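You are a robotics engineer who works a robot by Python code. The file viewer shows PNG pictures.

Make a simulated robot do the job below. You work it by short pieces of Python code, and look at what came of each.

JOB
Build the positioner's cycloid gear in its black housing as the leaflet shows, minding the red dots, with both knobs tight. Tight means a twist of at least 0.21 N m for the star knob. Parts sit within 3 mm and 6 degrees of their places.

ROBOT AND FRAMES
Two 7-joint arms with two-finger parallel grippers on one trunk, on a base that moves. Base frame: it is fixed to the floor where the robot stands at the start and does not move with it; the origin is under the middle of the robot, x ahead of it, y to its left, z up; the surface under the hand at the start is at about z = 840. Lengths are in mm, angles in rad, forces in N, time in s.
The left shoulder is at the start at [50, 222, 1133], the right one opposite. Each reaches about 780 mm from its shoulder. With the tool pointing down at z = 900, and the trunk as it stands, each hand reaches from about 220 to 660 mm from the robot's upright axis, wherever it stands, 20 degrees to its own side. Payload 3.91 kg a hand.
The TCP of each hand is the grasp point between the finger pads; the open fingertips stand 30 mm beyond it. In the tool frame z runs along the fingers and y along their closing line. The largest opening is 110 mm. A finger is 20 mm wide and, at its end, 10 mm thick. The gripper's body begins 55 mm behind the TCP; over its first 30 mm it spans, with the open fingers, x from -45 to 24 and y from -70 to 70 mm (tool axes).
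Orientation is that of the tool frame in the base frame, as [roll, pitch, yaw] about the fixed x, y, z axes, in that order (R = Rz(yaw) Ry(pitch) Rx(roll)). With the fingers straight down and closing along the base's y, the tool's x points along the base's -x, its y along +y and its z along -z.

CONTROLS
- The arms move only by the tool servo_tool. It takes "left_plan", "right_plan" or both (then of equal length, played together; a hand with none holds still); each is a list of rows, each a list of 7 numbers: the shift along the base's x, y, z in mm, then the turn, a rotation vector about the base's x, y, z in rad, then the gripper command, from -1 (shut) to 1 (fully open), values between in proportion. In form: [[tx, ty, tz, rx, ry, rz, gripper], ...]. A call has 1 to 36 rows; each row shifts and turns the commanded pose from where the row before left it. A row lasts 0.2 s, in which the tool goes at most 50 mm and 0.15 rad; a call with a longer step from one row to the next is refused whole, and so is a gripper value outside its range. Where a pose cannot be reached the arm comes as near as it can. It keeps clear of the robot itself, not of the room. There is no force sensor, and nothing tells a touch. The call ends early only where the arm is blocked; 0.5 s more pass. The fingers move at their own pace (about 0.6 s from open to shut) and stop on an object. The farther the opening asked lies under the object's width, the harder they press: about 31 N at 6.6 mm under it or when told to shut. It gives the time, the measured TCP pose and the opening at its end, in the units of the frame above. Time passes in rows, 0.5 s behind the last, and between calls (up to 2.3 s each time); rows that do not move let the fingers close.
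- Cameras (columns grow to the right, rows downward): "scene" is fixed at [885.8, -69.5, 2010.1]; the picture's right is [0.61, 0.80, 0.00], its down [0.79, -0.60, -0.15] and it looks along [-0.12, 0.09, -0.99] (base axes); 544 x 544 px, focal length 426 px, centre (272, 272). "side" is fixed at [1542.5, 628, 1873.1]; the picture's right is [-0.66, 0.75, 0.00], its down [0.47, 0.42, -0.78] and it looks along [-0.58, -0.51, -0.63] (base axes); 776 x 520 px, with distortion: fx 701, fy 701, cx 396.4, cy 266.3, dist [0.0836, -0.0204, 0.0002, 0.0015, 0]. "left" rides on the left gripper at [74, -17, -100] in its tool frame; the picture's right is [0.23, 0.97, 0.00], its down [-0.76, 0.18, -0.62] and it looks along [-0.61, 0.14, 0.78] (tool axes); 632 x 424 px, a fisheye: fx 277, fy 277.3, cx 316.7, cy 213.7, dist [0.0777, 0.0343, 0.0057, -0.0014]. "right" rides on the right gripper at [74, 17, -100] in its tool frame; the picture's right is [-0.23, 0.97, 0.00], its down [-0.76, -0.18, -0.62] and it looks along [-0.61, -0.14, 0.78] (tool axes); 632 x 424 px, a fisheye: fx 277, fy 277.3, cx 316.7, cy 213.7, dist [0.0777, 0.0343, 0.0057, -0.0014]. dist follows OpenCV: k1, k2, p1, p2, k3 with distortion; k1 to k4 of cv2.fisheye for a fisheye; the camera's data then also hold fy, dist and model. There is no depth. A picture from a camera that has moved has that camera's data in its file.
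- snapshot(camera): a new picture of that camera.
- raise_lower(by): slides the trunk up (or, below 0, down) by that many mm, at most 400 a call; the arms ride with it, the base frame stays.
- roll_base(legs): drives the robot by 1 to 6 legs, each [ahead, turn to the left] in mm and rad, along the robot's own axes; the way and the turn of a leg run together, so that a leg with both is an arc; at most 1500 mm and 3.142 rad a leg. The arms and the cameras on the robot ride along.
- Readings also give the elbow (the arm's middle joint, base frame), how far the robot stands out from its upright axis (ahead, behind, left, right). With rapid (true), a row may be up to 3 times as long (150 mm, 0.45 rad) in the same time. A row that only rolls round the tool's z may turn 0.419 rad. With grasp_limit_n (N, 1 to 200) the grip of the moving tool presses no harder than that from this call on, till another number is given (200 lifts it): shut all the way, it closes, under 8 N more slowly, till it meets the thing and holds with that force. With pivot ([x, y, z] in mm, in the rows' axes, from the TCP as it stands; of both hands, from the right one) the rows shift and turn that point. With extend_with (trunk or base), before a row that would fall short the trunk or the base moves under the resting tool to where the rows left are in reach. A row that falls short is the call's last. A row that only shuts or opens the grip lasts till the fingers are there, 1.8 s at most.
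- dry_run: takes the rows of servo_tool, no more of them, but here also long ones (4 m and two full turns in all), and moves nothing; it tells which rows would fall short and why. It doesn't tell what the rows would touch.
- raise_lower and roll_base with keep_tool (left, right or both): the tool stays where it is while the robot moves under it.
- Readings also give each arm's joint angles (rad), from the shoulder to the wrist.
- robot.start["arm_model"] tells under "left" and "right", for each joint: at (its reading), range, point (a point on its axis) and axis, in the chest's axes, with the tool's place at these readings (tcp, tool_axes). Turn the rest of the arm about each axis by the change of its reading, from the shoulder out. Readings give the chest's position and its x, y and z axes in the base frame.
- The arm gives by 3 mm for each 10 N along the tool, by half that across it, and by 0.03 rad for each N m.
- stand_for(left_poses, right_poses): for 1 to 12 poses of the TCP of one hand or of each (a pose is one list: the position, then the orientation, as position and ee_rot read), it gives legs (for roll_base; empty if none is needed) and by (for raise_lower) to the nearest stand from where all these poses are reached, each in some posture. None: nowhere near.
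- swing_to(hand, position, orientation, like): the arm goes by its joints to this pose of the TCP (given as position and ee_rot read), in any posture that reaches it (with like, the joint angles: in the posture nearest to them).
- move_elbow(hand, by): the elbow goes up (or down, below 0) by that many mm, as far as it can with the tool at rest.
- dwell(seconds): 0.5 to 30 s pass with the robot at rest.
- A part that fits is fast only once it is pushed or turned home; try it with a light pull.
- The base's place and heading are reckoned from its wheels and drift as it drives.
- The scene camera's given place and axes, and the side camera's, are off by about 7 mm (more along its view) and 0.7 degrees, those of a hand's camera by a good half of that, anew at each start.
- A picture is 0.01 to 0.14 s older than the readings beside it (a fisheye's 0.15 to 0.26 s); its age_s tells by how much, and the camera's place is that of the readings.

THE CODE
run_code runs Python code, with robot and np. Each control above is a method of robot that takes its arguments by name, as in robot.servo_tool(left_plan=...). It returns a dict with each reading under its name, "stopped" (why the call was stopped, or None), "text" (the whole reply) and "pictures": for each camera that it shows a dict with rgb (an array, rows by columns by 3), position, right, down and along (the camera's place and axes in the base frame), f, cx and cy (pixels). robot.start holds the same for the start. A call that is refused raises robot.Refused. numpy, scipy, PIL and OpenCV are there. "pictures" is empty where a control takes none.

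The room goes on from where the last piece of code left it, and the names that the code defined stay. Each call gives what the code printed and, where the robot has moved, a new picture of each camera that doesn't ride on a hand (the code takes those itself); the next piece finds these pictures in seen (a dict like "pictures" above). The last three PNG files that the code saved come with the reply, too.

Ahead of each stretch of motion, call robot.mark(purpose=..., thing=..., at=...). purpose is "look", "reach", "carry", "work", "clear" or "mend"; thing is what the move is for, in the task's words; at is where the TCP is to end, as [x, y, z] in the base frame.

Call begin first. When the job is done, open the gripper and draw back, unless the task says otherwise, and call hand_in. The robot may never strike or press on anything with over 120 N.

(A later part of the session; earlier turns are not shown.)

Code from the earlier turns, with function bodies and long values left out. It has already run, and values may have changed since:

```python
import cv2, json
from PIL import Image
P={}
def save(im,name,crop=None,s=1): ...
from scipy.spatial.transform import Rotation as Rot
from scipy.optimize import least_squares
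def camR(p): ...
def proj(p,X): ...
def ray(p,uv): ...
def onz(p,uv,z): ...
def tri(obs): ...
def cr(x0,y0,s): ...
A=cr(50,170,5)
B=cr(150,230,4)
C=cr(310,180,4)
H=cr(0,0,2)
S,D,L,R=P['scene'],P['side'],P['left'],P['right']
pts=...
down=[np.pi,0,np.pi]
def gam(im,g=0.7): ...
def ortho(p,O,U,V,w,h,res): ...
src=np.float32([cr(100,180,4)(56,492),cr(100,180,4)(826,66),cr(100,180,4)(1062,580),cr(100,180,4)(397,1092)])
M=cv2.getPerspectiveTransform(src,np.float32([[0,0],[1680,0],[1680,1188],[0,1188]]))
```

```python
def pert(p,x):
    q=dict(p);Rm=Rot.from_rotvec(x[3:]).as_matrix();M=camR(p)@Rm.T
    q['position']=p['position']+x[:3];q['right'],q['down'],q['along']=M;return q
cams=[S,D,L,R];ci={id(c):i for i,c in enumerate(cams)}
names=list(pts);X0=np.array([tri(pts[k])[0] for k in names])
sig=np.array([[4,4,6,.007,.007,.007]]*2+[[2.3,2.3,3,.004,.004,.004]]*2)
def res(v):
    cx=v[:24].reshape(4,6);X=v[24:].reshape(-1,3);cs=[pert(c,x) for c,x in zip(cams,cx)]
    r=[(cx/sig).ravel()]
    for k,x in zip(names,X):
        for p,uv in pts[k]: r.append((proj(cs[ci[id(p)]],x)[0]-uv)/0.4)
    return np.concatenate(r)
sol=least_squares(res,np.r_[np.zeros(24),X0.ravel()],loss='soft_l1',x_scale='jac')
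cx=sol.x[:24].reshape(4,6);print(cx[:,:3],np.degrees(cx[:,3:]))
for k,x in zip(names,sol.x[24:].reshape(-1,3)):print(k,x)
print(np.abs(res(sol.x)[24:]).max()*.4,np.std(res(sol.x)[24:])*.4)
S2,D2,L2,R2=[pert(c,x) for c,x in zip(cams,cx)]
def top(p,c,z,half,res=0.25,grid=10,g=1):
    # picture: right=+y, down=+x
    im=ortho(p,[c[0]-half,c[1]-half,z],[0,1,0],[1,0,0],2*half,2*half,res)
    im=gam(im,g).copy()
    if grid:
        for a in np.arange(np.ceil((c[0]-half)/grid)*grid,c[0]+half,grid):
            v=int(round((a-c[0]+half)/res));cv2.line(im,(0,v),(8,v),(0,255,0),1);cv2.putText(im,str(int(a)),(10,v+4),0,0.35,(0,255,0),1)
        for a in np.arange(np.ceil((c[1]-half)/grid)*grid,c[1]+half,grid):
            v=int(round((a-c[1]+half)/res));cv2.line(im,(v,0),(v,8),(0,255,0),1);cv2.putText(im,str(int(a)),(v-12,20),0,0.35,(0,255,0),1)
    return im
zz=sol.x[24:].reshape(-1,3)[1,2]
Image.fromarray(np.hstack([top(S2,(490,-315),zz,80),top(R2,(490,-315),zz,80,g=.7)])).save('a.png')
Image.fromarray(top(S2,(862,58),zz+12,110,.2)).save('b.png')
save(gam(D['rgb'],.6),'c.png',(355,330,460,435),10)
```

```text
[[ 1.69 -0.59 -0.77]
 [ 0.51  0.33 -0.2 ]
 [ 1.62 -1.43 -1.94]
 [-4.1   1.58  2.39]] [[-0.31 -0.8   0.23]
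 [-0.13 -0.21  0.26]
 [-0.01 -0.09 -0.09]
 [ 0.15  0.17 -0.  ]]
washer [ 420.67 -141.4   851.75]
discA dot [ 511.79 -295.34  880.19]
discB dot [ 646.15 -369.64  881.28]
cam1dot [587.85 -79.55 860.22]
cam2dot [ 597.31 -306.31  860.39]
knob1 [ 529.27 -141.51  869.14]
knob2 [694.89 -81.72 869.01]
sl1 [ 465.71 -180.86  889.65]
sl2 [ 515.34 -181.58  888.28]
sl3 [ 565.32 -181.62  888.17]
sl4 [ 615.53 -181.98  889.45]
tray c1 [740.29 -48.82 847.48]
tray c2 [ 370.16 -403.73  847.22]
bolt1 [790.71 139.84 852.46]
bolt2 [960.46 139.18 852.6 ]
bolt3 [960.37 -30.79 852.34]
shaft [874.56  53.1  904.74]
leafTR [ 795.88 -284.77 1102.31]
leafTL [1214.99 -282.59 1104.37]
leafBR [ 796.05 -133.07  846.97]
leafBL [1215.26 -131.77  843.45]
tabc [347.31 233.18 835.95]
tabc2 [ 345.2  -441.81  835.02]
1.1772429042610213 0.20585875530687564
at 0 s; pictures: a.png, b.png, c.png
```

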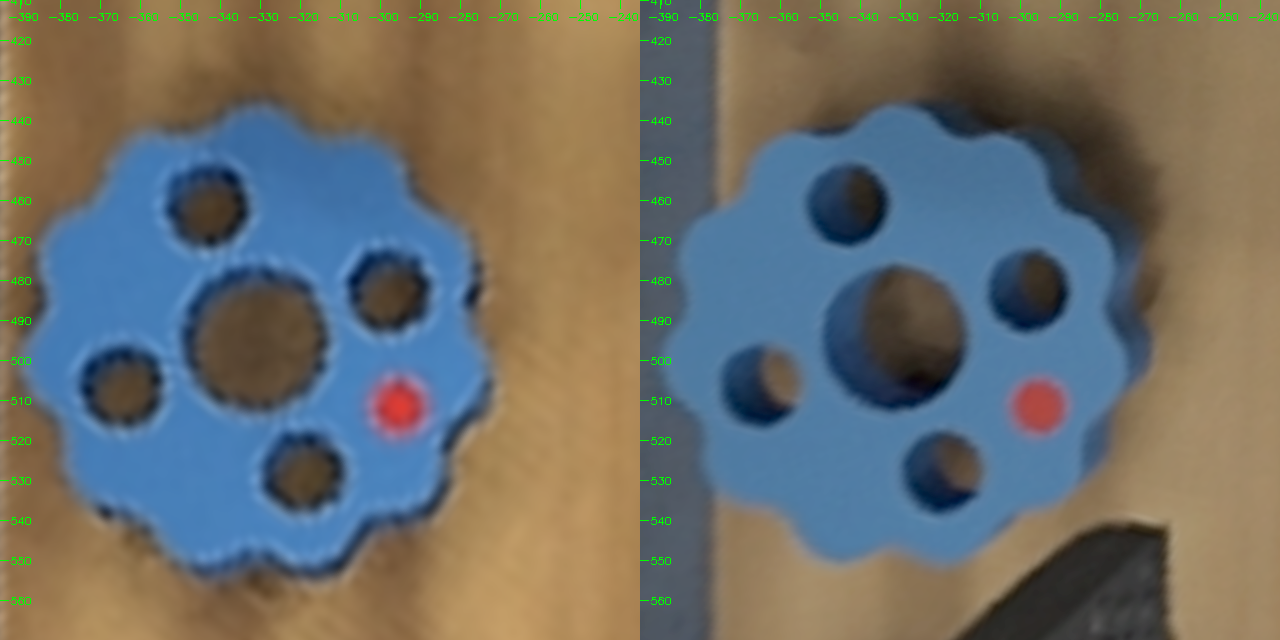

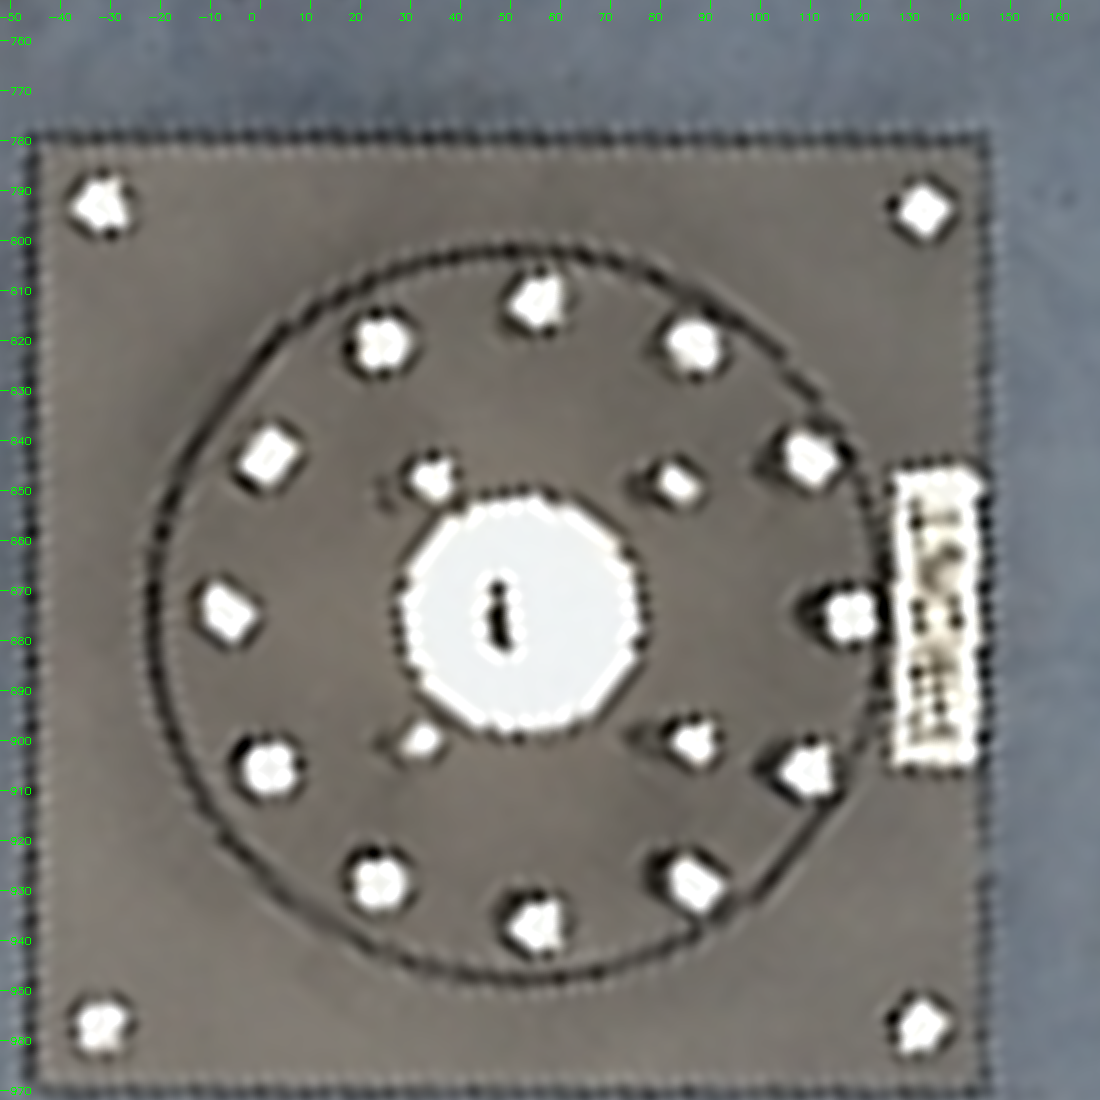

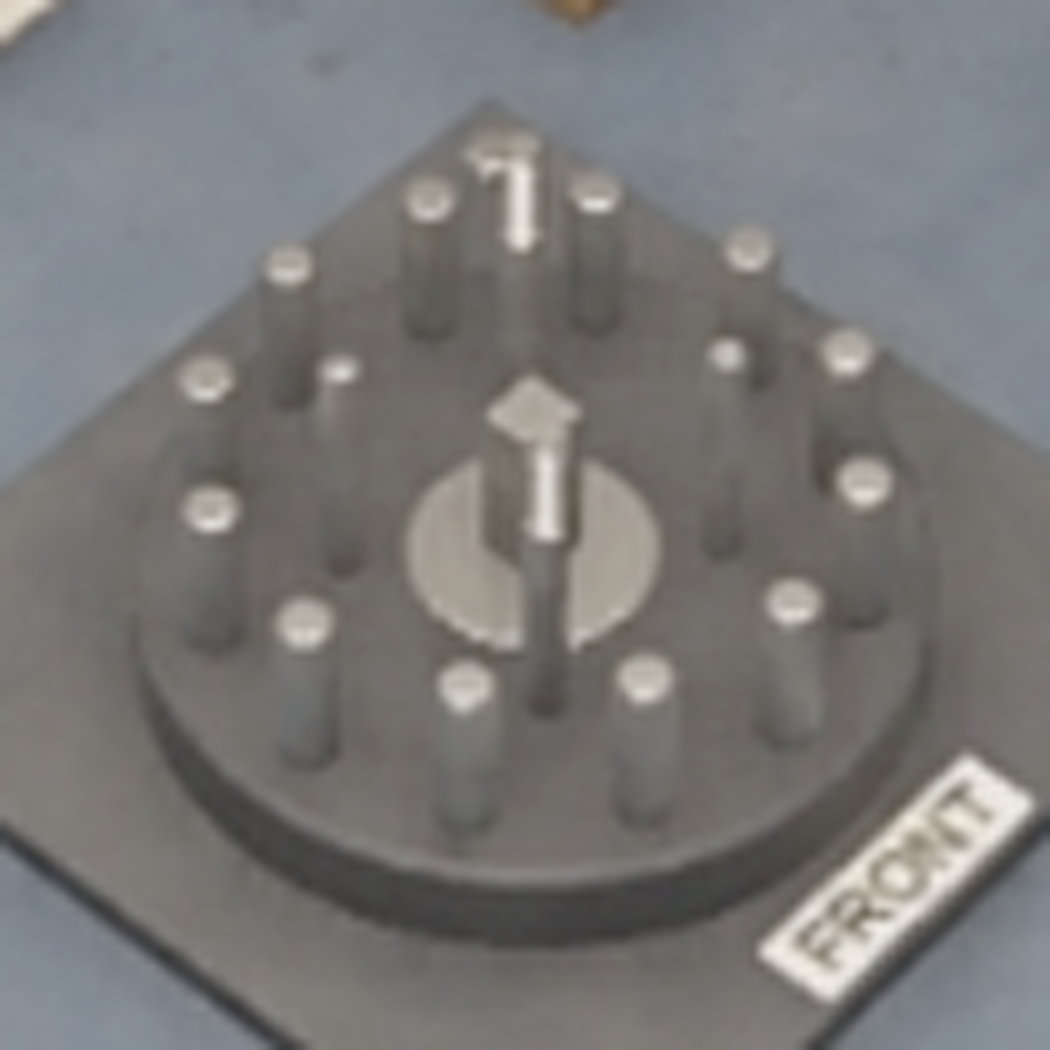

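```python
AM=robot.start['arm_model']
def fk(hand,q,full=False):
    m=AM[hand];T=np.eye(4);pts_=[]
    for i in range(7):
        a=np.array(m['axis'][i]);a=a/np.linalg.norm(a);p=np.array(m['point'][i])
        pts_.append((T@np.r_[p,1])[:3])
        Rm=Rot.from_rotvec(a*(q[i]-m['at'][i])).as_matrix();Ti=np.eye(4);Ti[:3,:3]=Rm;Ti[:3,3]=p-Rm@p;T=T@Ti
    pos=(T@np.r_[m['tcp'],1])[:3];Rt=T[:3,:3]@np.array(m['tool_axes']).T
    return (pos,Rt,np.array(pts_)) if full else (pos,Rt)
for q4 in [0.035,0.2,0.4,0.6,0.8,1.0,1.2,2.0,2.5]:
    q=list(AM['right']['at']);q[3]=q4;p_,R_,pp=fk('right',q,True);print(q4,np.linalg.norm(pp[5]-pp[1]))
A2=cr(0,0,4);B2=cr(460,100,3)
print('hipcover L front corner',tri([(S2,A2(580,225)),(D2,B2(600,345))]))
print('hipcover R front corner',tri([(S2,A2(300,408)),(D2,B2(322,245))]))
print('thigh L yellow top',tri([(S2,A2(645,365)),(D2,B2(520,492))]))
print('knee L',tri([(S2,A2(800,550)),(D2,B2(458,765))]))
print('hip L outer',tri([(S2,A2(575,130)),(D2,B2(655,380))]))
print('wheel',onz(D2,B2(470,1005),20),onz(D2,B2(515,925),100))
print('table leg foot',onz(D2,B2(260,1260),0),onz(D2,B2(233,1240),0),onz(D2,B2(282,1240),0))
def onplane(p,uv,ax,val):
    d=ray(p,uv)[0];t=(val-p['position'][ax])/d[ax];return p['position']+d*t
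print('crossbar',onplane(D2,B2(255,1100),0,400),onplane(D2,B2(245,1135),0,400))
print('table edge bottom',onplane(D2,B2(503,603),1,233),onplane(D2,B2(500,630),1,233))
print('wall floor',onz(S2,A2(185,650),0),onz(S2,A2(360,890),0),onz(D2,B2(630,200),0),onz(D2,B2(590,235),0))
print(onz(S2,(538,494),838))
for hand in ['left','right']:
  for nm,poses in [('all',[[900,80,950]+down,[875,54,1010]+down,[645,-365,905]+down,[421,-141,880]+down]),
                   ('noB',[[900,80,950]+down,[875,54,1010]+down,[590,-300,880]+down,[421,-141,880]+down])]:
    r=robot.stand_for(**{hand+'_poses':poses});print(hand,nm,r['text'].replace('\n',' '))
```

```text
0.035 586.2398894844908
0.2 586.6935213932294
0.4 581.8960335015388
0.6 571.2860306722306
0.8 554.9696158867629
1.0 533.1099719529417
1.2 505.9257514082326
2.0 350.1235044501101
2.5 222.7557453008024
hipcover L front corner (array([ -5.18, 128.66, 822.45]), [3.40437232322455, 3.9748000607955434])
hipcover R front corner (array([   0.49, -127.41,  823.73]), [0.290828464522513, 0.309557672469027])
thigh L yellow top (array([ 35.17, 116.58, 683.52]), [0.5075101861384279, 0.6297896179241779])
knee L (array([127.53, 159.23, 438.22]), [0.07668724071683809, 0.10745203804954705])
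hip L outer (array([-100.58,  167.96,  763.06]), [3.553828252525177, 4.124181892377381])
wheel [ 23.43 201.03  20.  ] [-36.13 204.62 100.  ]
table leg foot [414.47 191.19   0.  ] [413.97 160.59   0.  ] [381.99 195.61   0.  ]
crossbar [400.   148.41 199.46] [400.   145.67 142.16]
table edge bottom [348.46 233.   832.39] [339.14 233.   799.17]
wall floor [-433.48 -456.49    0.  ] [ -51.92 -453.21    0.  ] [-1664.16  -410.25     0.  ] [-1520.41  -409.69     0.  ]
[1640.73  231.62  838.  ]
left all legs: None by: None
left noB legs: None by: None
right all legs: [[0.0, 0.508], [772.2, 0.0], [0.0, -0.508]] by: -200.0
right noB legs: [[0.0, 0.508], [772.2, 0.0], [0.0, -0.508]] by: -200.0
at 0 s; pictures: scene, side
```

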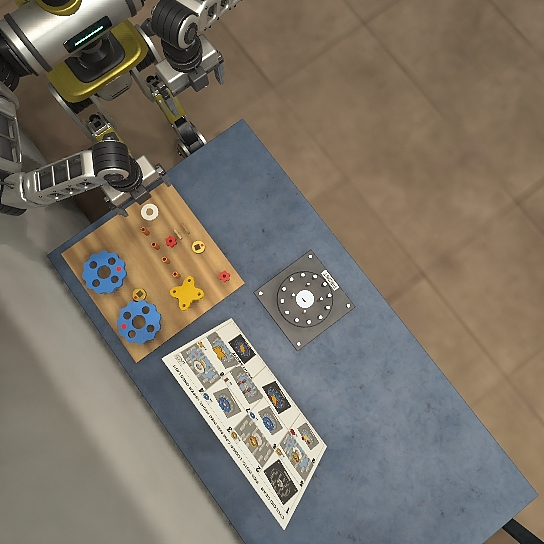

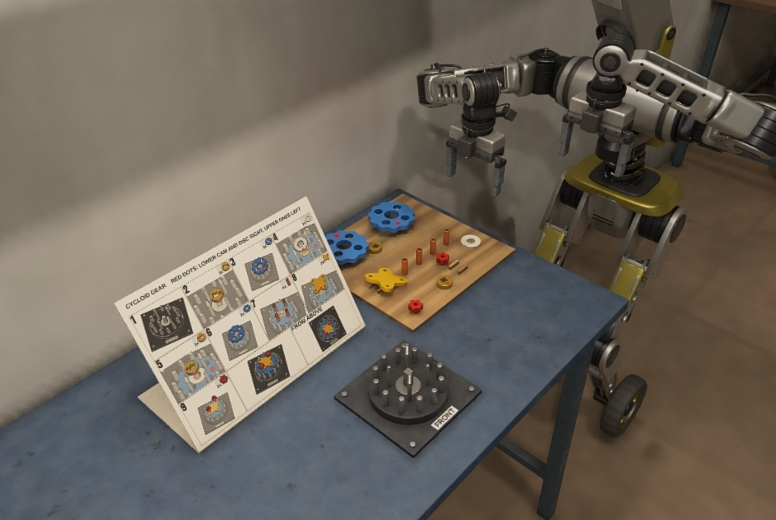

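```python
Image.fromarray(top(S2,(0,0),830,300,0.75,50)).save('a.png')
Image.fromarray(np.hstack([top(S2,(640,-320),880.5,85),top(S2,(640,-140),865,85)])).save('b.png')
def Rtool(psi):
    c,s=np.cos(np.radians(psi)),np.sin(np.radians(psi));return np.array([[c,s,0],[s,-c,0],[0,0,-1.]])
def ik(hand,pos,Rt,base,q0,zc=1133,wq=0.02):
    c,s=np.cos(base[2]),np.sin(base[2]);Rb=np.array([[c,-s,0],[s,c,0],[0,0,1]])
    p=Rb.T@(np.array(pos,float)-[base[0],base[1],zc]);Rr=Rb.T@Rt
    lo,hi=np.array(AM[hand]['range']).T
    def f(q):
        a,b=fk(hand,q);return np.r_[a-p,200*Rot.from_matrix(b@Rr.T).as_rotvec(),wq*10*(q-q0)[:6]]
    so=least_squares(f,np.clip(q0,lo+1e-3,hi-1e-3),bounds=(lo,hi))
    el=Rb@fk(hand,so.x,True)[2][3]+[base[0],base[1],zc]
    return so.x,np.linalg.norm(so.fun[:6]),el
base=(700,358,np.radians(-50))
q0=np.array(AM['right']['at'])
for nm,pos,psi in [('cam1',(585,-85,880),0),('discA',(510,-299,905),-26),('discB',(650,-365,905),16),('discB hi',(650,-365,1000),16),('washer',(421,-141,878),0),('knob2',(695,-82,885),30),('house',(875,54,900),90),('house hi',(875,54,1020),90),('knob',(900,80,950),90),('knob',(850,28,950),90)]:
    q=q0.copy();q[6]=0
    q,e,el=ik('right',pos,Rtool(psi),base,q);print(nm,q,round(e,2),el)
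def path(legs,st=(0,0,0),n=20):
    x,y,h=st;out=[]
    for a,t in legs:
        for i in range(n):
            x+=a/n*np.cos(h+t/n/2);y+=a/n*np.sin(h+t/n/2);h+=t/n;out.append((x,y,h))
    return np.array(out)
def mk(v): return [[0,np.radians(75)],[v[0],0],[v[1]*np.radians(125),-np.radians(125)],[100,0]]
so=least_squares(lambda v:path(mk(v))[-1,:2]-base[:2],[400,300]);print(so.x);legs=mk(so.x);pp=path(legs)
def dist_box(q,x0,x1,y0,y1): return np.hypot(np.maximum(np.maximum(x0-q[:,0],q[:,0]-x1),0),np.maximum(np.maximum(y0-q[:,1],q[:,1]-y1),0))
def tf(pp,v): return np.stack([pp[:,0]+v[0]*np.cos(pp[:,2])-v[1]*np.sin(pp[:,2]),pp[:,1]+v[0]*np.sin(pp[:,2])+v[1]*np.cos(pp[:,2])],1)
for v in [(5,-150),(-50,-180),(-150,-180)]: print('hip',v,dist_box(tf(pp,v),345,1640,-440,235).min())
for v in [(70,-235),(-36,-235),(-140,-235),(185,-170),(185,-80)]: print('leg',v,dist_box(tf(pp,v),380,420,-400,200).min())
```

```text
cam1 [ 1.32  1.72 -1.6   2.32 -1.74  1.34 -0.25] 0.0 [ 318.94    3.98 1138.65]
discA [ 1.31  1.47 -1.4   1.36 -1.58  1.47 -0.53] 0.0 [ 367.69  -49.29 1123.39]
discB [ 1.36  0.94 -1.28  0.85 -1.74  1.57 -1.26] 0.0 [ 506.94 -114.17 1097.81]
discB hi [ 1.55  0.93 -1.27  0.83 -1.77  1.77 -1.27] 0.0 [ 512.02 -117.18 1135.83]
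washer [ 1.47  2.06 -1.74  1.98 -1.63  1.32 -0.95] 0.0 [ 274.71   96.86 1141.65]
knob2 [ 1.22  1.3  -1.41  2.22 -1.75  1.49 -0.47] 0.0 [ 407.51  -76.44 1102.1 ]
house [ 1.27  0.49 -1.41  2.05 -1.8   1.7  -0.93] 0.0 [ 634.4  -102.28 1056.91]
house hi [ 1.49  0.45 -1.21  2.02 -1.5   1.89 -0.87] 0.0 [ 653.47 -106.58 1117.58]
knob [ 1.37  0.36 -1.35  1.99 -1.68  1.78 -0.84] 0.0 [ 676.69  -93.62 1081.71]
knob [ 1.35  0.61 -1.3   2.11 -1.66  1.78 -0.98] 0.0 [ 605.24 -113.73 1081.62]
[323.23 318.59]
hip (5, -150) 22.75163633142421
hip (-50, -180) 45.60045241237185
hip (-150, -180) 122.20489672426964
leg (70, -235) 80.42684073229847
leg (-36, -235) 80.40348484900794
leg (-140, -235) 105.58436368553618
leg (185, -170) 128.82084704937745
leg (185, -80) 178.46761189620474
at 0 s; pictures: a.png, b.png
```

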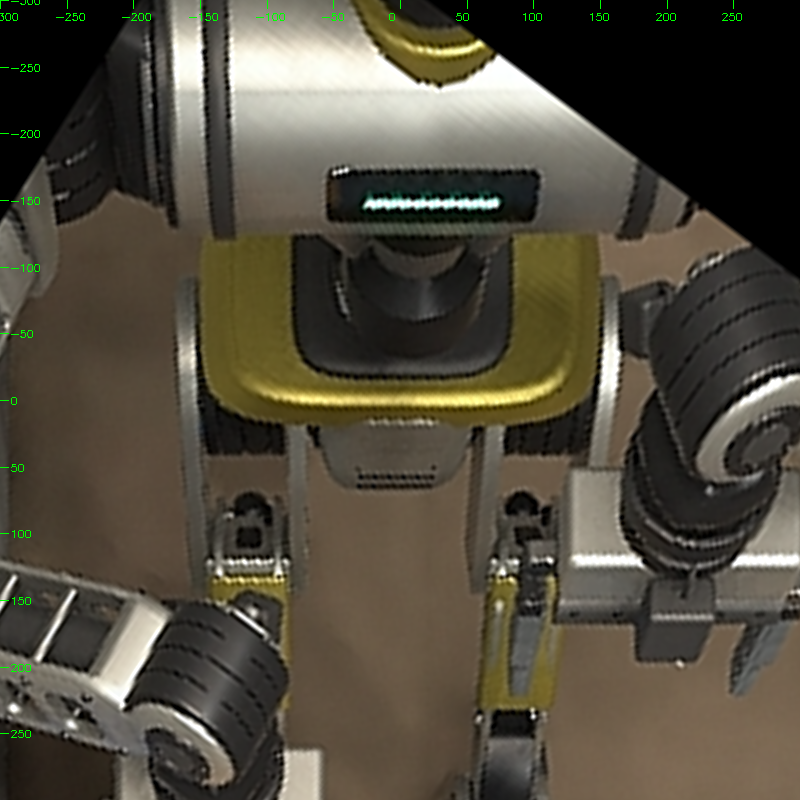

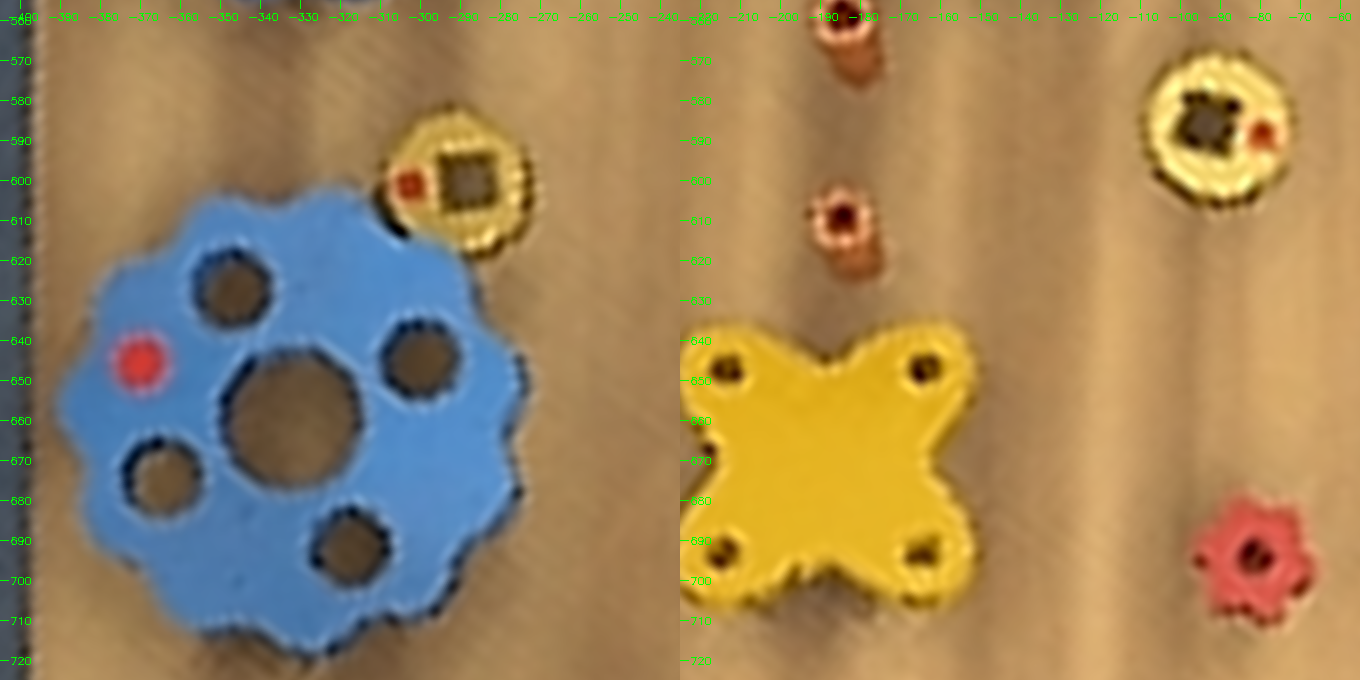

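```python
Ra=cr(110,20,4)
cov={'h1':[(S2,A(622,608)),(D2,C(297,359)),(R2,Ra(684,829))],
'h2':[(S2,A(697,552)),(D2,C(370,400)),(R2,Ra(810,804))],
'h3':[(S2,A(746,621)),(D2,C(310,423)),(R2,Ra(840,918))],
'h4':[(S2,A(670,678)),(D2,C(240,384)),(R2,Ra(717,940))]}
for k,o in cov.items(): print(k,tri(o))
save(gam(D['rgb'],.8),'a.png',(320,195,500,325),7)
Cc=cr(355,330,10);Bt=lambda u,v:proj(S2,[862-110+v*.2,58-110+u*.2,zz+12])[0]
for nm,a,b in [('ring -x',(538,300),(748,247)),('ring +y',(850,615),(792,601)),('ring +x',(536,925),(304,621)),('ring -y',(228,612),(288,264)),('out +x-y',(420,740),(339,368)),('out -x+y',(678,484),(727,354)),('thr +x+y',(692,742),(546,440)),('thr -x-y',(432,478),(518,158))]:
    print(nm,tri([(S2,Bt(*a)),(D2,Cc(*b))]))
print('collar',tri([(S2,Bt(520,615)),(D2,Cc(533,552))]))
for z in (862,864,866): print(z,onz(D2,Cc(345,560),z),onz(D2,Cc(722,543),z),onz(D2,Cc(533,412),z+40))
```

```text
h1 (array([ 646.43, -214.91,  859.31]), [0.3404473419827432, 0.7461422007986049, 0.6075650133806118])
h2 (array([ 645.16, -163.81,  857.93]), [0.18953490486074975, 0.3963994171715009, 0.3241959841782559])
h3 (array([ 694.01, -163.63,  871.99]), [0.1941109052420845, 0.19227411646998144, 0.15423022350397264])
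h4 (array([ 694.96, -214.4 ,  872.34]), [0.3125915170051113, 0.2323985973434179, 0.2710937085879621])
ring -x (array([812.8 ,  54.4 , 901.33]), [0.0955134143657188, 0.1318432217692627])
ring +y (array([875.22, 116.22, 902.1 ]), [0.05892205944198289, 0.08568859315922053])
ring +x (array([936.79,  53.88, 902.01]), [0.12035878529967267, 0.1728001141631062])
ring -y (array([874.72,  -7.17, 902.37]), [0.10657026671879279, 0.14524213022195454])
out +x-y (array([899.94,  29.19, 920.36]), [0.1370801655021393, 0.1904353534462805])
out -x+y (array([849.94,  79.61, 919.9 ]), [0.0990691186157585, 0.13910694342332275])
thr +x+y (array([900.24,  79.57, 938.34]), [0.2056066152671485, 0.29126085840435073])
thr -x-y (array([849.87,  29.57, 936.84]), [0.374193368522794, 0.5081212109398789])
collar (array([874.86,  54.51, 868.07]), [0.06773841889991679, 0.09666362069192921])
862 [895.98  25.75 862.  ] [845.57  76.11 862.  ] [872.06  51.59 902.  ]
864 [897.26  26.94 864.  ] [846.95  77.21 864.  ] [873.44  52.78 904.  ]
866 [898.54  28.13 866.  ] [848.33  78.3  866.  ] [874.83  53.96 906.  ]
at 0 s; pictures: a.png
```

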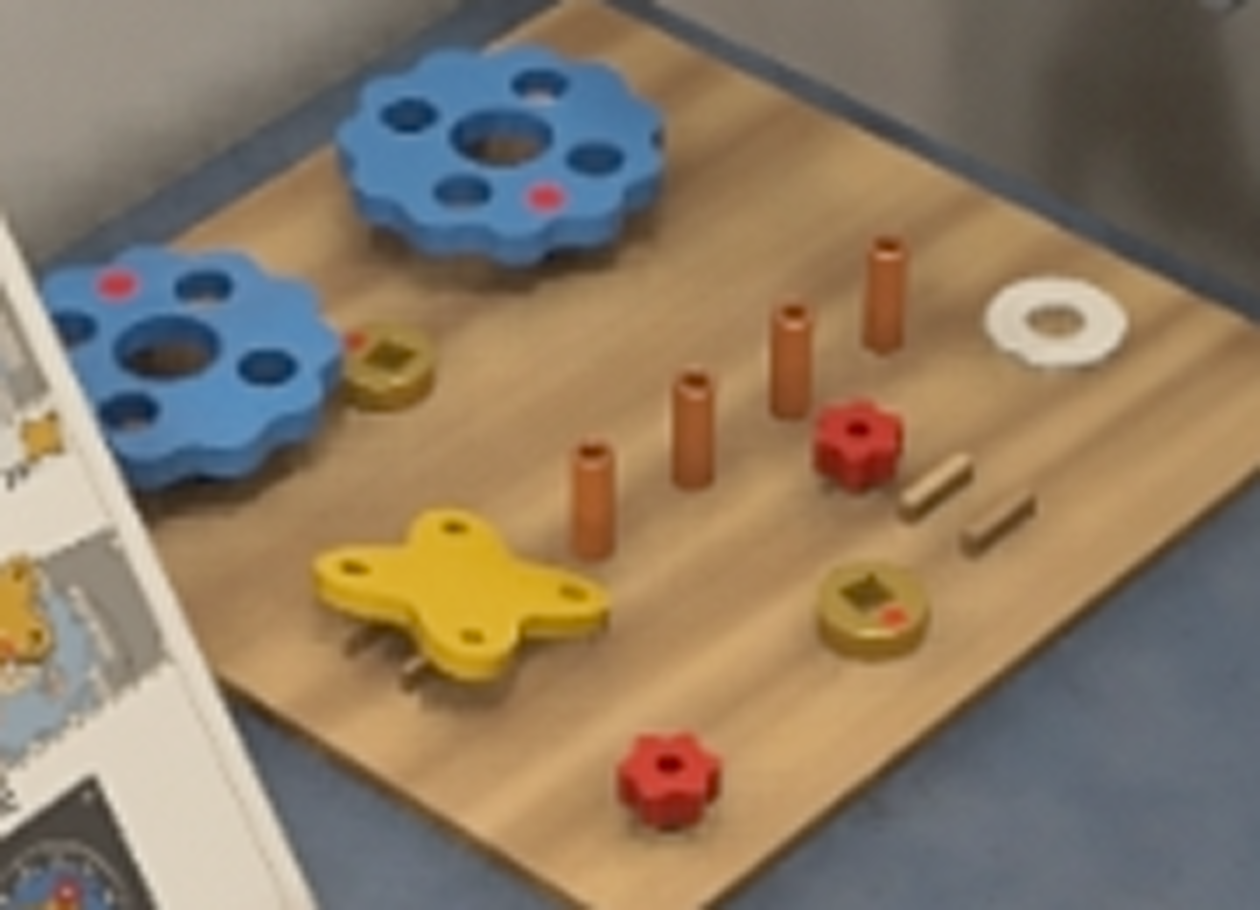

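```python
def show(r):
    print('t',r['t'],'stopped',r['stopped'])
    for h in ['left','right']:
        print(h,r[h+'_position'],r[h+'_ee_rot'],r[h+'_grip_width'],r[h+'_joint angles'],'elbow',r[h+'_elbow'])
    print(r['robot x, y, heading'],r['chest position'],r['stands out'])
robot.mark(purpose='reach',thing='the parts and the housing, from the FRONT side of the table',at=[909,-71,1075])
lg=[[float(a),float(b)] for a,b in legs[:3]];print(lg,path(lg)[-1])
r=robot.roll_base(legs=lg);show(r)
```

```text
[[0.0, 1.3089969389957472], [323.22866123606946, 0.0], [695.0573554483825, -2.181661564992912]] [635.72 434.6   -0.87]
t 10.7 stopped None
left [978.5, 227.3, 1179.9] [-3.141, 0.001, 2.281] 110.1 [2.077, 0.52, -1.431, 1.635, -1.084, 1.909, -1.909] elbow [1096.9, 469.8, 1265.5]
right [859.2, 26.6, 1075.6] [3.141, 0.002, 2.283] 110.0 [1.613, 0.476, -1.189, 1.55, -1.541, 1.972, -2.054] elbow [595.3, -11.9, 1152.3]
[643.0, 454.9, -0.863] [644.8, 454.7, 1132.6] [509.0, 293.0, 417.0, 413.0]
at 11 s; pictures: scene, side
```

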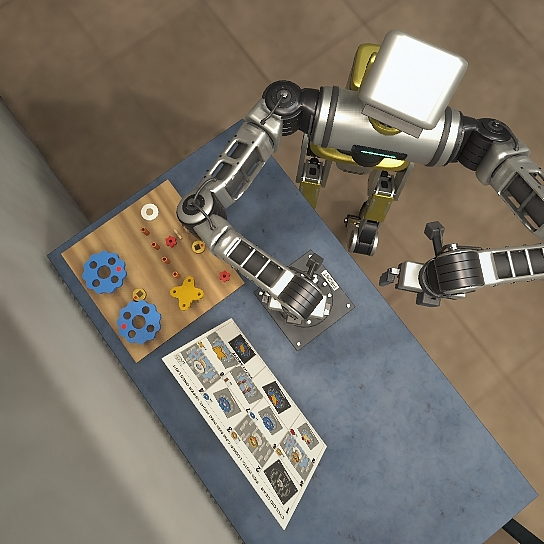

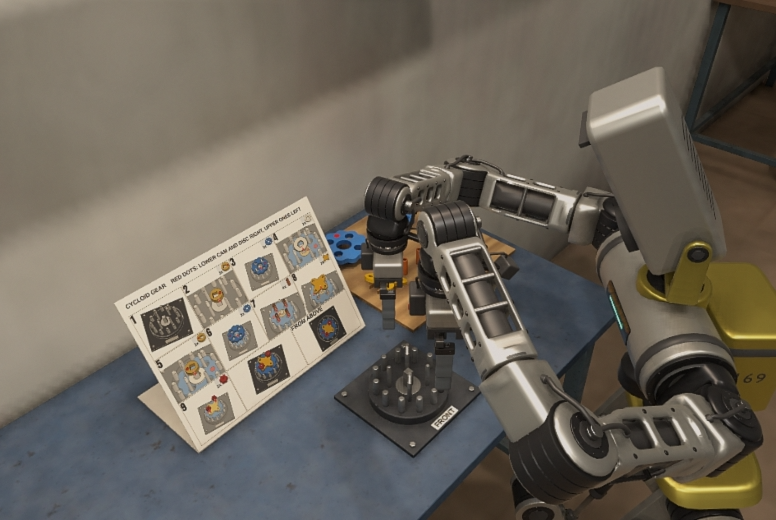

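```python
LOG=[]
def snap(c,tag=''):
    r=robot.snapshot(camera=c);p=r['pictures'][c]
    p=dict(p);p['r']={k:v for k,v in r.items() if k not in('pictures','text')};p['tag']=tag;p['cam']=c;LOG.append(p);return p
Ra1=snap('right','drive');La1=snap('left','drive')
def mark(im,q,s=1,col=(0,255,0),r=3):
    for u,v in np.atleast_2d(q): cv2.circle(im,(int(round(((u+.5)*s-.5)*16)),int(round(((v+.5)*s-.5)*16))),int(r*16),col,1,cv2.LINE_AA,4)
def big(p,s=2,g=.75): return cv2.resize(gam(p['rgb'],g),None,fx=s,fy=s,interpolation=cv2.INTER_CUBIC)
HC=np.array([875,54.4])
ring=np.array([[HC[0]+62*np.cos(a),HC[1]+62*np.sin(a),902] for a in np.arange(12)*np.pi/6])
bolts=np.array([[HC[0]+a,HC[1]+b,852.5] for a in(-85,85) for b in (-85,85)])
for p,n in((Ra1,'a.png'),(La1,'b.png')):
    im=big(p);mark(im,proj(p,np.r_[ring,bolts]),2);Image.fromarray(im).save(n)
print({k:v for k,v in Ra1.items() if k!='rgb'})
```

```text
{'position': array([ 823.3,   92.9, 1175.1]), 'right': array([0.89, 0.46, 0.  ]), 'down': array([ 0.36, -0.69,  0.62]), 'along': array([ 0.29, -0.55, -0.78]), 'f': 277.0, 'cx': 316.7, 'cy': 213.7, 'fy': 277.3, 'dist': array([ 0.08,  0.03,  0.01, -0.  ]), 'model': 'fisheye', 'age_s': 0.212, 'r': {'stopped': None, 'taken': ''}, 'tag': 'drive', 'cam': 'right'}
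at 11 s; pictures: a.png, b.png
```

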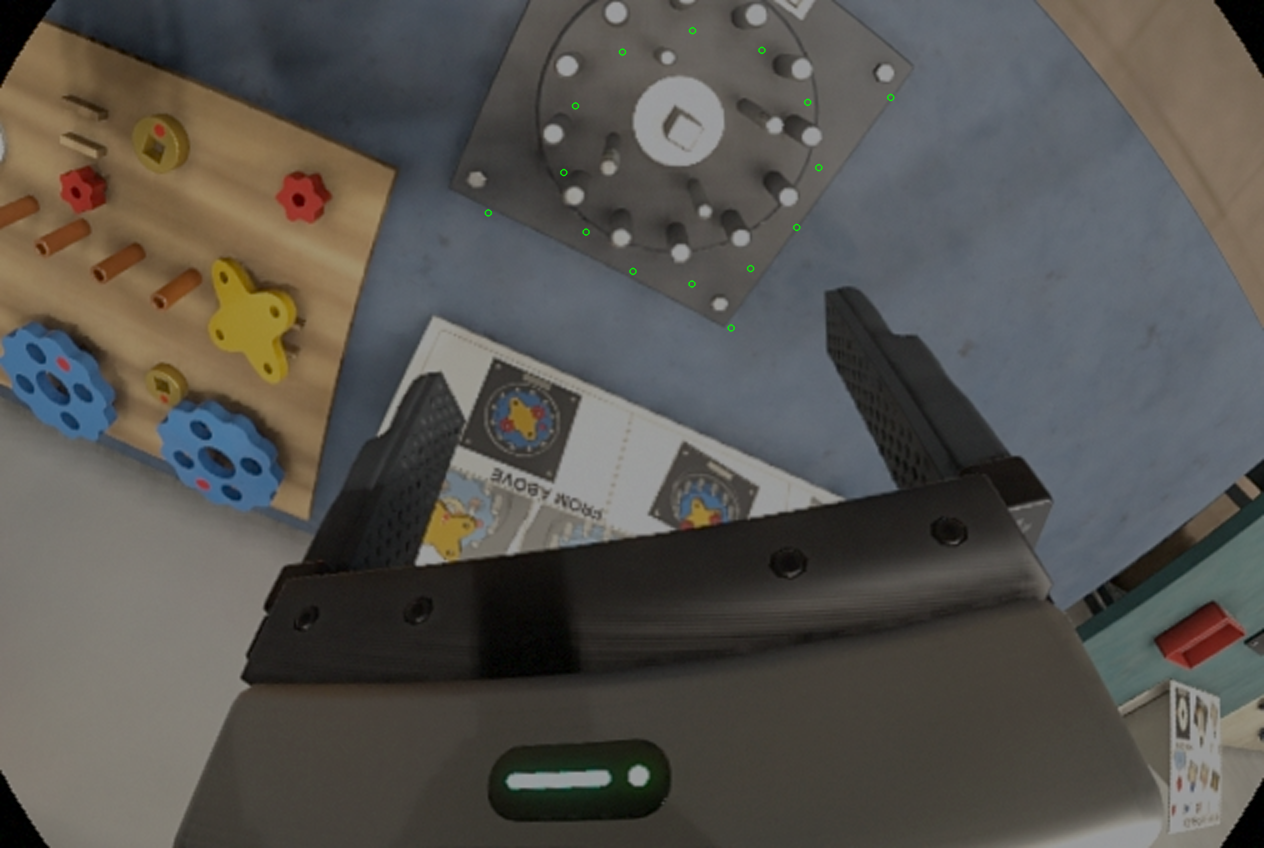

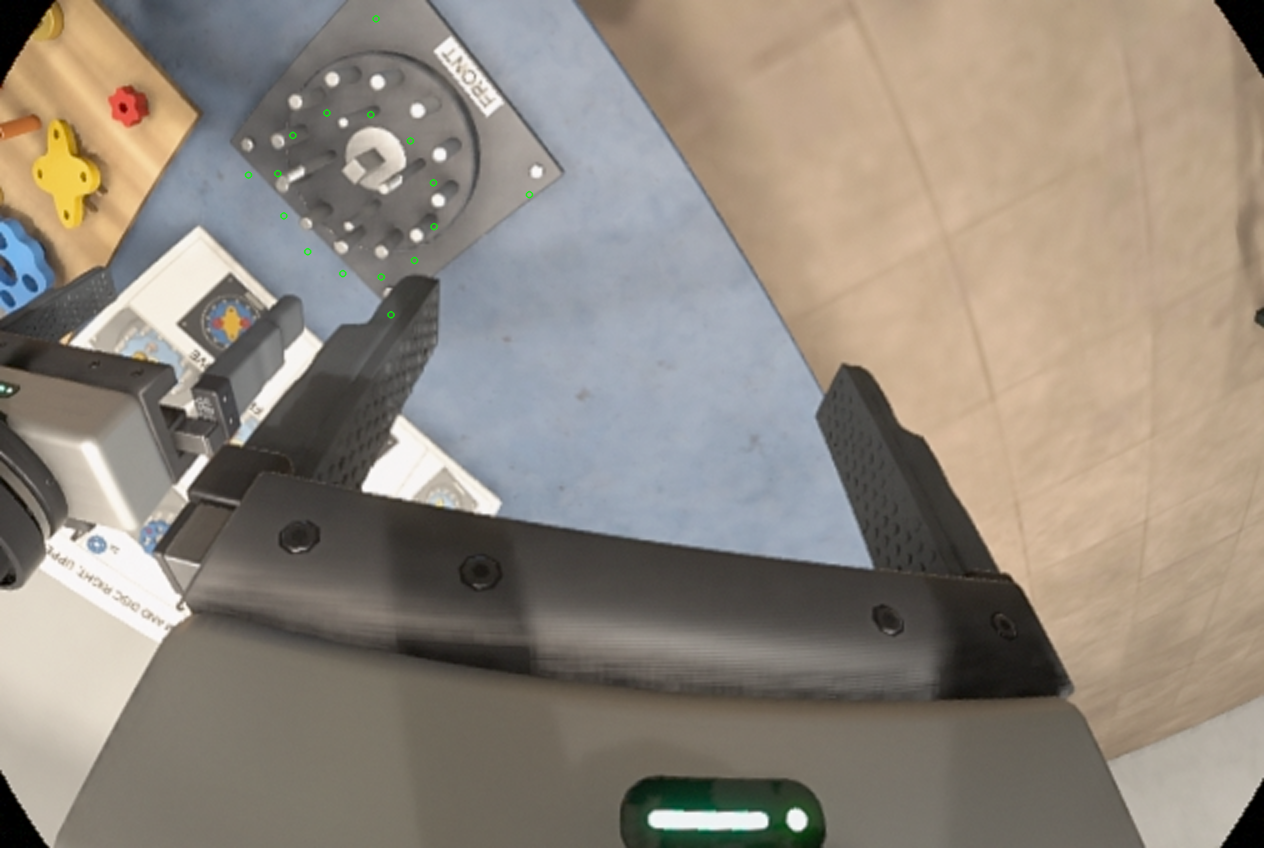

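```python
np.set_printoptions(precision=3)
W={k:x for k,x in zip(names,sol.x[24:].reshape(-1,3))}
for k,o in cov.items(): W[k]=tri(o)[0]
W['bolt4']=np.array([790.5,-30.5,852.5])
for i in range(12): W['r%d'%i]=ring[i]
# camera corrections in the camera's own frame
CC={}
for nm,p,x in(('left',L,cx[2]),('right',R,cx[3])): CC[nm]=np.r_[camR(p)@x[:3],camR(p)@x[3:]]
def corr(p,c=None):
    c=CC[p['cam']] if c is None else c
    M=camR(p);return pert(p,np.r_[M.T@c[:3],M.T@c[3:]])
obsR={'bolt1':None,'bolt2':(885,73),'bolt3':(720,304),'bolt4':(477,179),'r0':(811,135),'r1':(801,69),'r2':(756,14),'r4':(615,12),'r5':(567,65),'r6':(553,133),'r7':(574,195),'r8':(621,237),'r9':(681,252),'r10':(741,237),'r11':(788,197)}
im=big(Ra1);print(np.c_[np.arange(12),proj(corr(Ra1),ring)*2])
print(np.c_[np.arange(12),proj(corr(La1),ring)*2])
```

```text
[[  0.    791.229 234.696]
 [  1.    812.781 175.991]
 [  2.    801.706 111.896]
 [  3.    756.471  60.959]
 [  4.    688.112  41.899]
 [  5.    619.213  63.033]
 [  6.    573.012 115.98 ]
 [  7.    561.604 181.324]
 [  8.    583.7   239.733]
 [  9.    629.899 278.242]
 [ 10.    688.07  290.534]
 [ 11.    745.86  275.19 ]]
[[  0.    415.073 258.302]
 [  1.    434.856 224.207]
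 [  2.    434.161 179.964]
 [  3.    410.985 137.817]
 [  4.    371.018 111.474]
 [  5.    326.866 109.835]
 [  6.    292.563 132.525]
 [  7.    277.409 171.024]
 [  8.    283.591 213.595]
 [  9.    307.633 249.641]
 [ 10.    342.953 271.559]
 [ 11.    381.61  274.895]]
at 11 s; pictures: none, as the robot has not moved
```

```python
obsR={'bolt2':(885,73),'bolt3':(720,304),'bolt4':(477,179),'r0':(788,197),'r1':(811,135),'r2':(801,69),'r3':(756,14),'r5':(615,12),'r6':(567,65),'r7':(553,133),'r8':(574,195),'r9':(621,237),'r10':(681,252),'r11':(741,237),
 'knob2':(299,200),'knob1':(76,192),'cam1dot':(160,131),'cam2dot':(163,399),'discA dot':(63,363),'discB dot':(203,485),'tray c1':(396,171),'sl4':(159,302),'sl3':(101,276),'sl2':(43,248),'h1':(219,322),'h2':(224,276)}
obsL={'bolt2':(537,172),'bolt4':(247,145),'r0':(416,235),'r1':(438,200),'r2':(440,154),'r3':(417,110),'r4':(377,81),'r5':(332,78),'r6':(295,101),'r7':(278,141),'r9':(306,222),'r10':(342,246),'r11':(381,252),'knob2':(123,107),'tray c1':(201,114)}
def w2o(X,d):
    X=np.atleast_2d(X)-[875,54,0];c,s=np.cos(d[2]),np.sin(d[2])
    return np.c_[c*X[:,0]-s*X[:,1]+d[0]+875,s*X[:,0]+c*X[:,1]+d[1]+54,X[:,2]+d[3]]
def f(v):
    r=[v[4:10]/[1,1,1,.003,.003,.003],v[10:16]/[1,1,1,.003,.003,.003]]
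    for p,o,c in((Ra1,obsR,v[4:10]),(La1,obsL,v[10:16])):
        q=corr(p,CC[p['cam']]+c)
        r.append(((proj(q,w2o([W[k] for k in o],v[:4]))-np.array([H(*u) for u in o.values()]))/.5).ravel())
    return np.concatenate(r)
s1=least_squares(f,np.zeros(16),x_scale='jac',loss='soft_l1');print(s1.x,np.std(s1.fun[12:])*.5,np.abs(s1.fun[12:]).max()*.5)
d=s1.x[:4];c,s=np.cos(-d[2]),np.sin(-d[2]);X=np.array([644,454.8])-[875+d[0],54+d[1]]
true=np.array([c*X[0]-s*X[1]+875,s*X[0]+c*X[1]+54,-0.861-d[2]]);print('true base',true,np.degrees(true[2]))
for a in(90,100,110): print(a,path([[a,0]],true)[-1])
save(gam(Ra1['rgb']),'a.png',(70,70,210,270),6);save(gam(Ra1['rgb']),'b.png',(260,0,430,140),7)
```

```text
[-12.582  17.34   -0.028  -1.436  -0.087   0.722  -0.355   0.     -0.      0.002   0.192  -0.634   0.403   0.002   0.002  -0.   ] 0.8021339244708949 6.339615423918929
true base [646.033 431.256  -0.833] -47.742798608474175
90 [706.555 364.644  -0.833]
100 [713.279 357.243  -0.833]
110 [720.004 349.842  -0.833]
at 11 s; pictures: a.png, b.png
```

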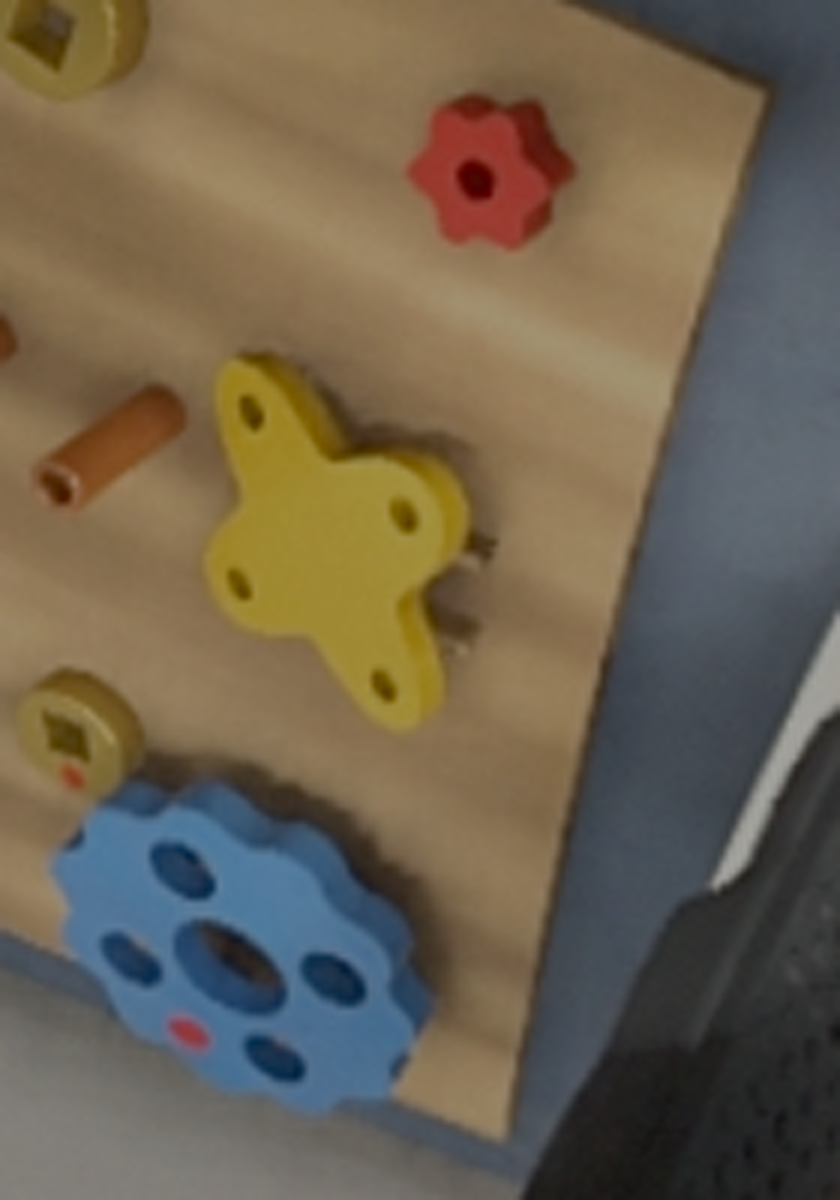

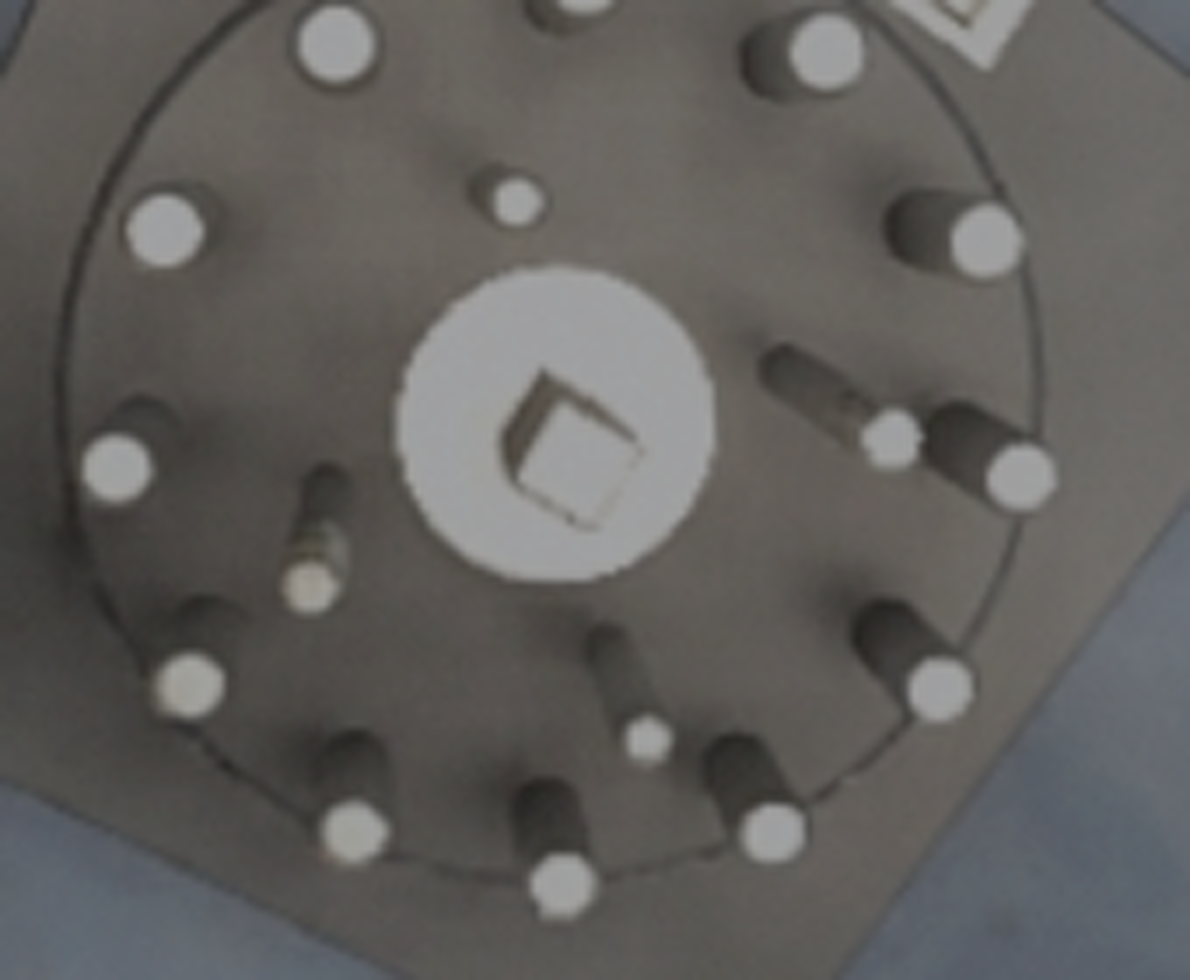

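```python
print({k:e for k,e in zip(list(obsR)+list(obsL),np.round(s1.fun[12:].reshape(-1,2)*.5,1).tolist()) if max(map(abs,e))>.8})
robot.mark(purpose='reach',thing='the parts and the housing, from the FRONT side of the table',at=[885,-70,1075])
r=robot.roll_base(legs=[[100,-0.08]]);show(r);cur=r
Rb1=snap('right','stand');Lb1=snap('left','stand');Rb1['r']=Lb1['r']=cur
for p,n in((Rb1,'a.png'),(Lb1,'b.png')):
    im=big(p);mark(im,proj(corr(p),w2o(list(W.values()),d)),2);Image.fromarray(im).save(n)
```

```text
{'cam2dot': [1.0, -0.0], 'tray c1': [-1.8, -0.1], 'sl3': [-0.7, -1.5], 'h1': [0.4, 6.3]}
t 13.4 stopped stopped in leg 1: the robot was blocked (the scanner: something stands in the base's way); the commanded pose is now the measured one
left [989.4, 209.2, 1180.4] [-3.141, 0.002, 2.267] 110.1 [2.077, 0.52, -1.431, 1.635, -1.084, 1.909, -1.909] elbow [1109.9, 450.7, 1266.7]
right [865.6, 8.7, 1074.8] [-3.141, 0.002, 2.268] 110.0 [1.613, 0.476, -1.189, 1.55, -1.541, 1.972, -2.054] elbow [601.5, -26.5, 1150.5]
[652.2, 441.8, -0.876] [656.0, 439.8, 1133.1] [509.0, 293.0, 417.0, 413.0]
at 13 s; pictures: scene, side, a.png, b.png
```

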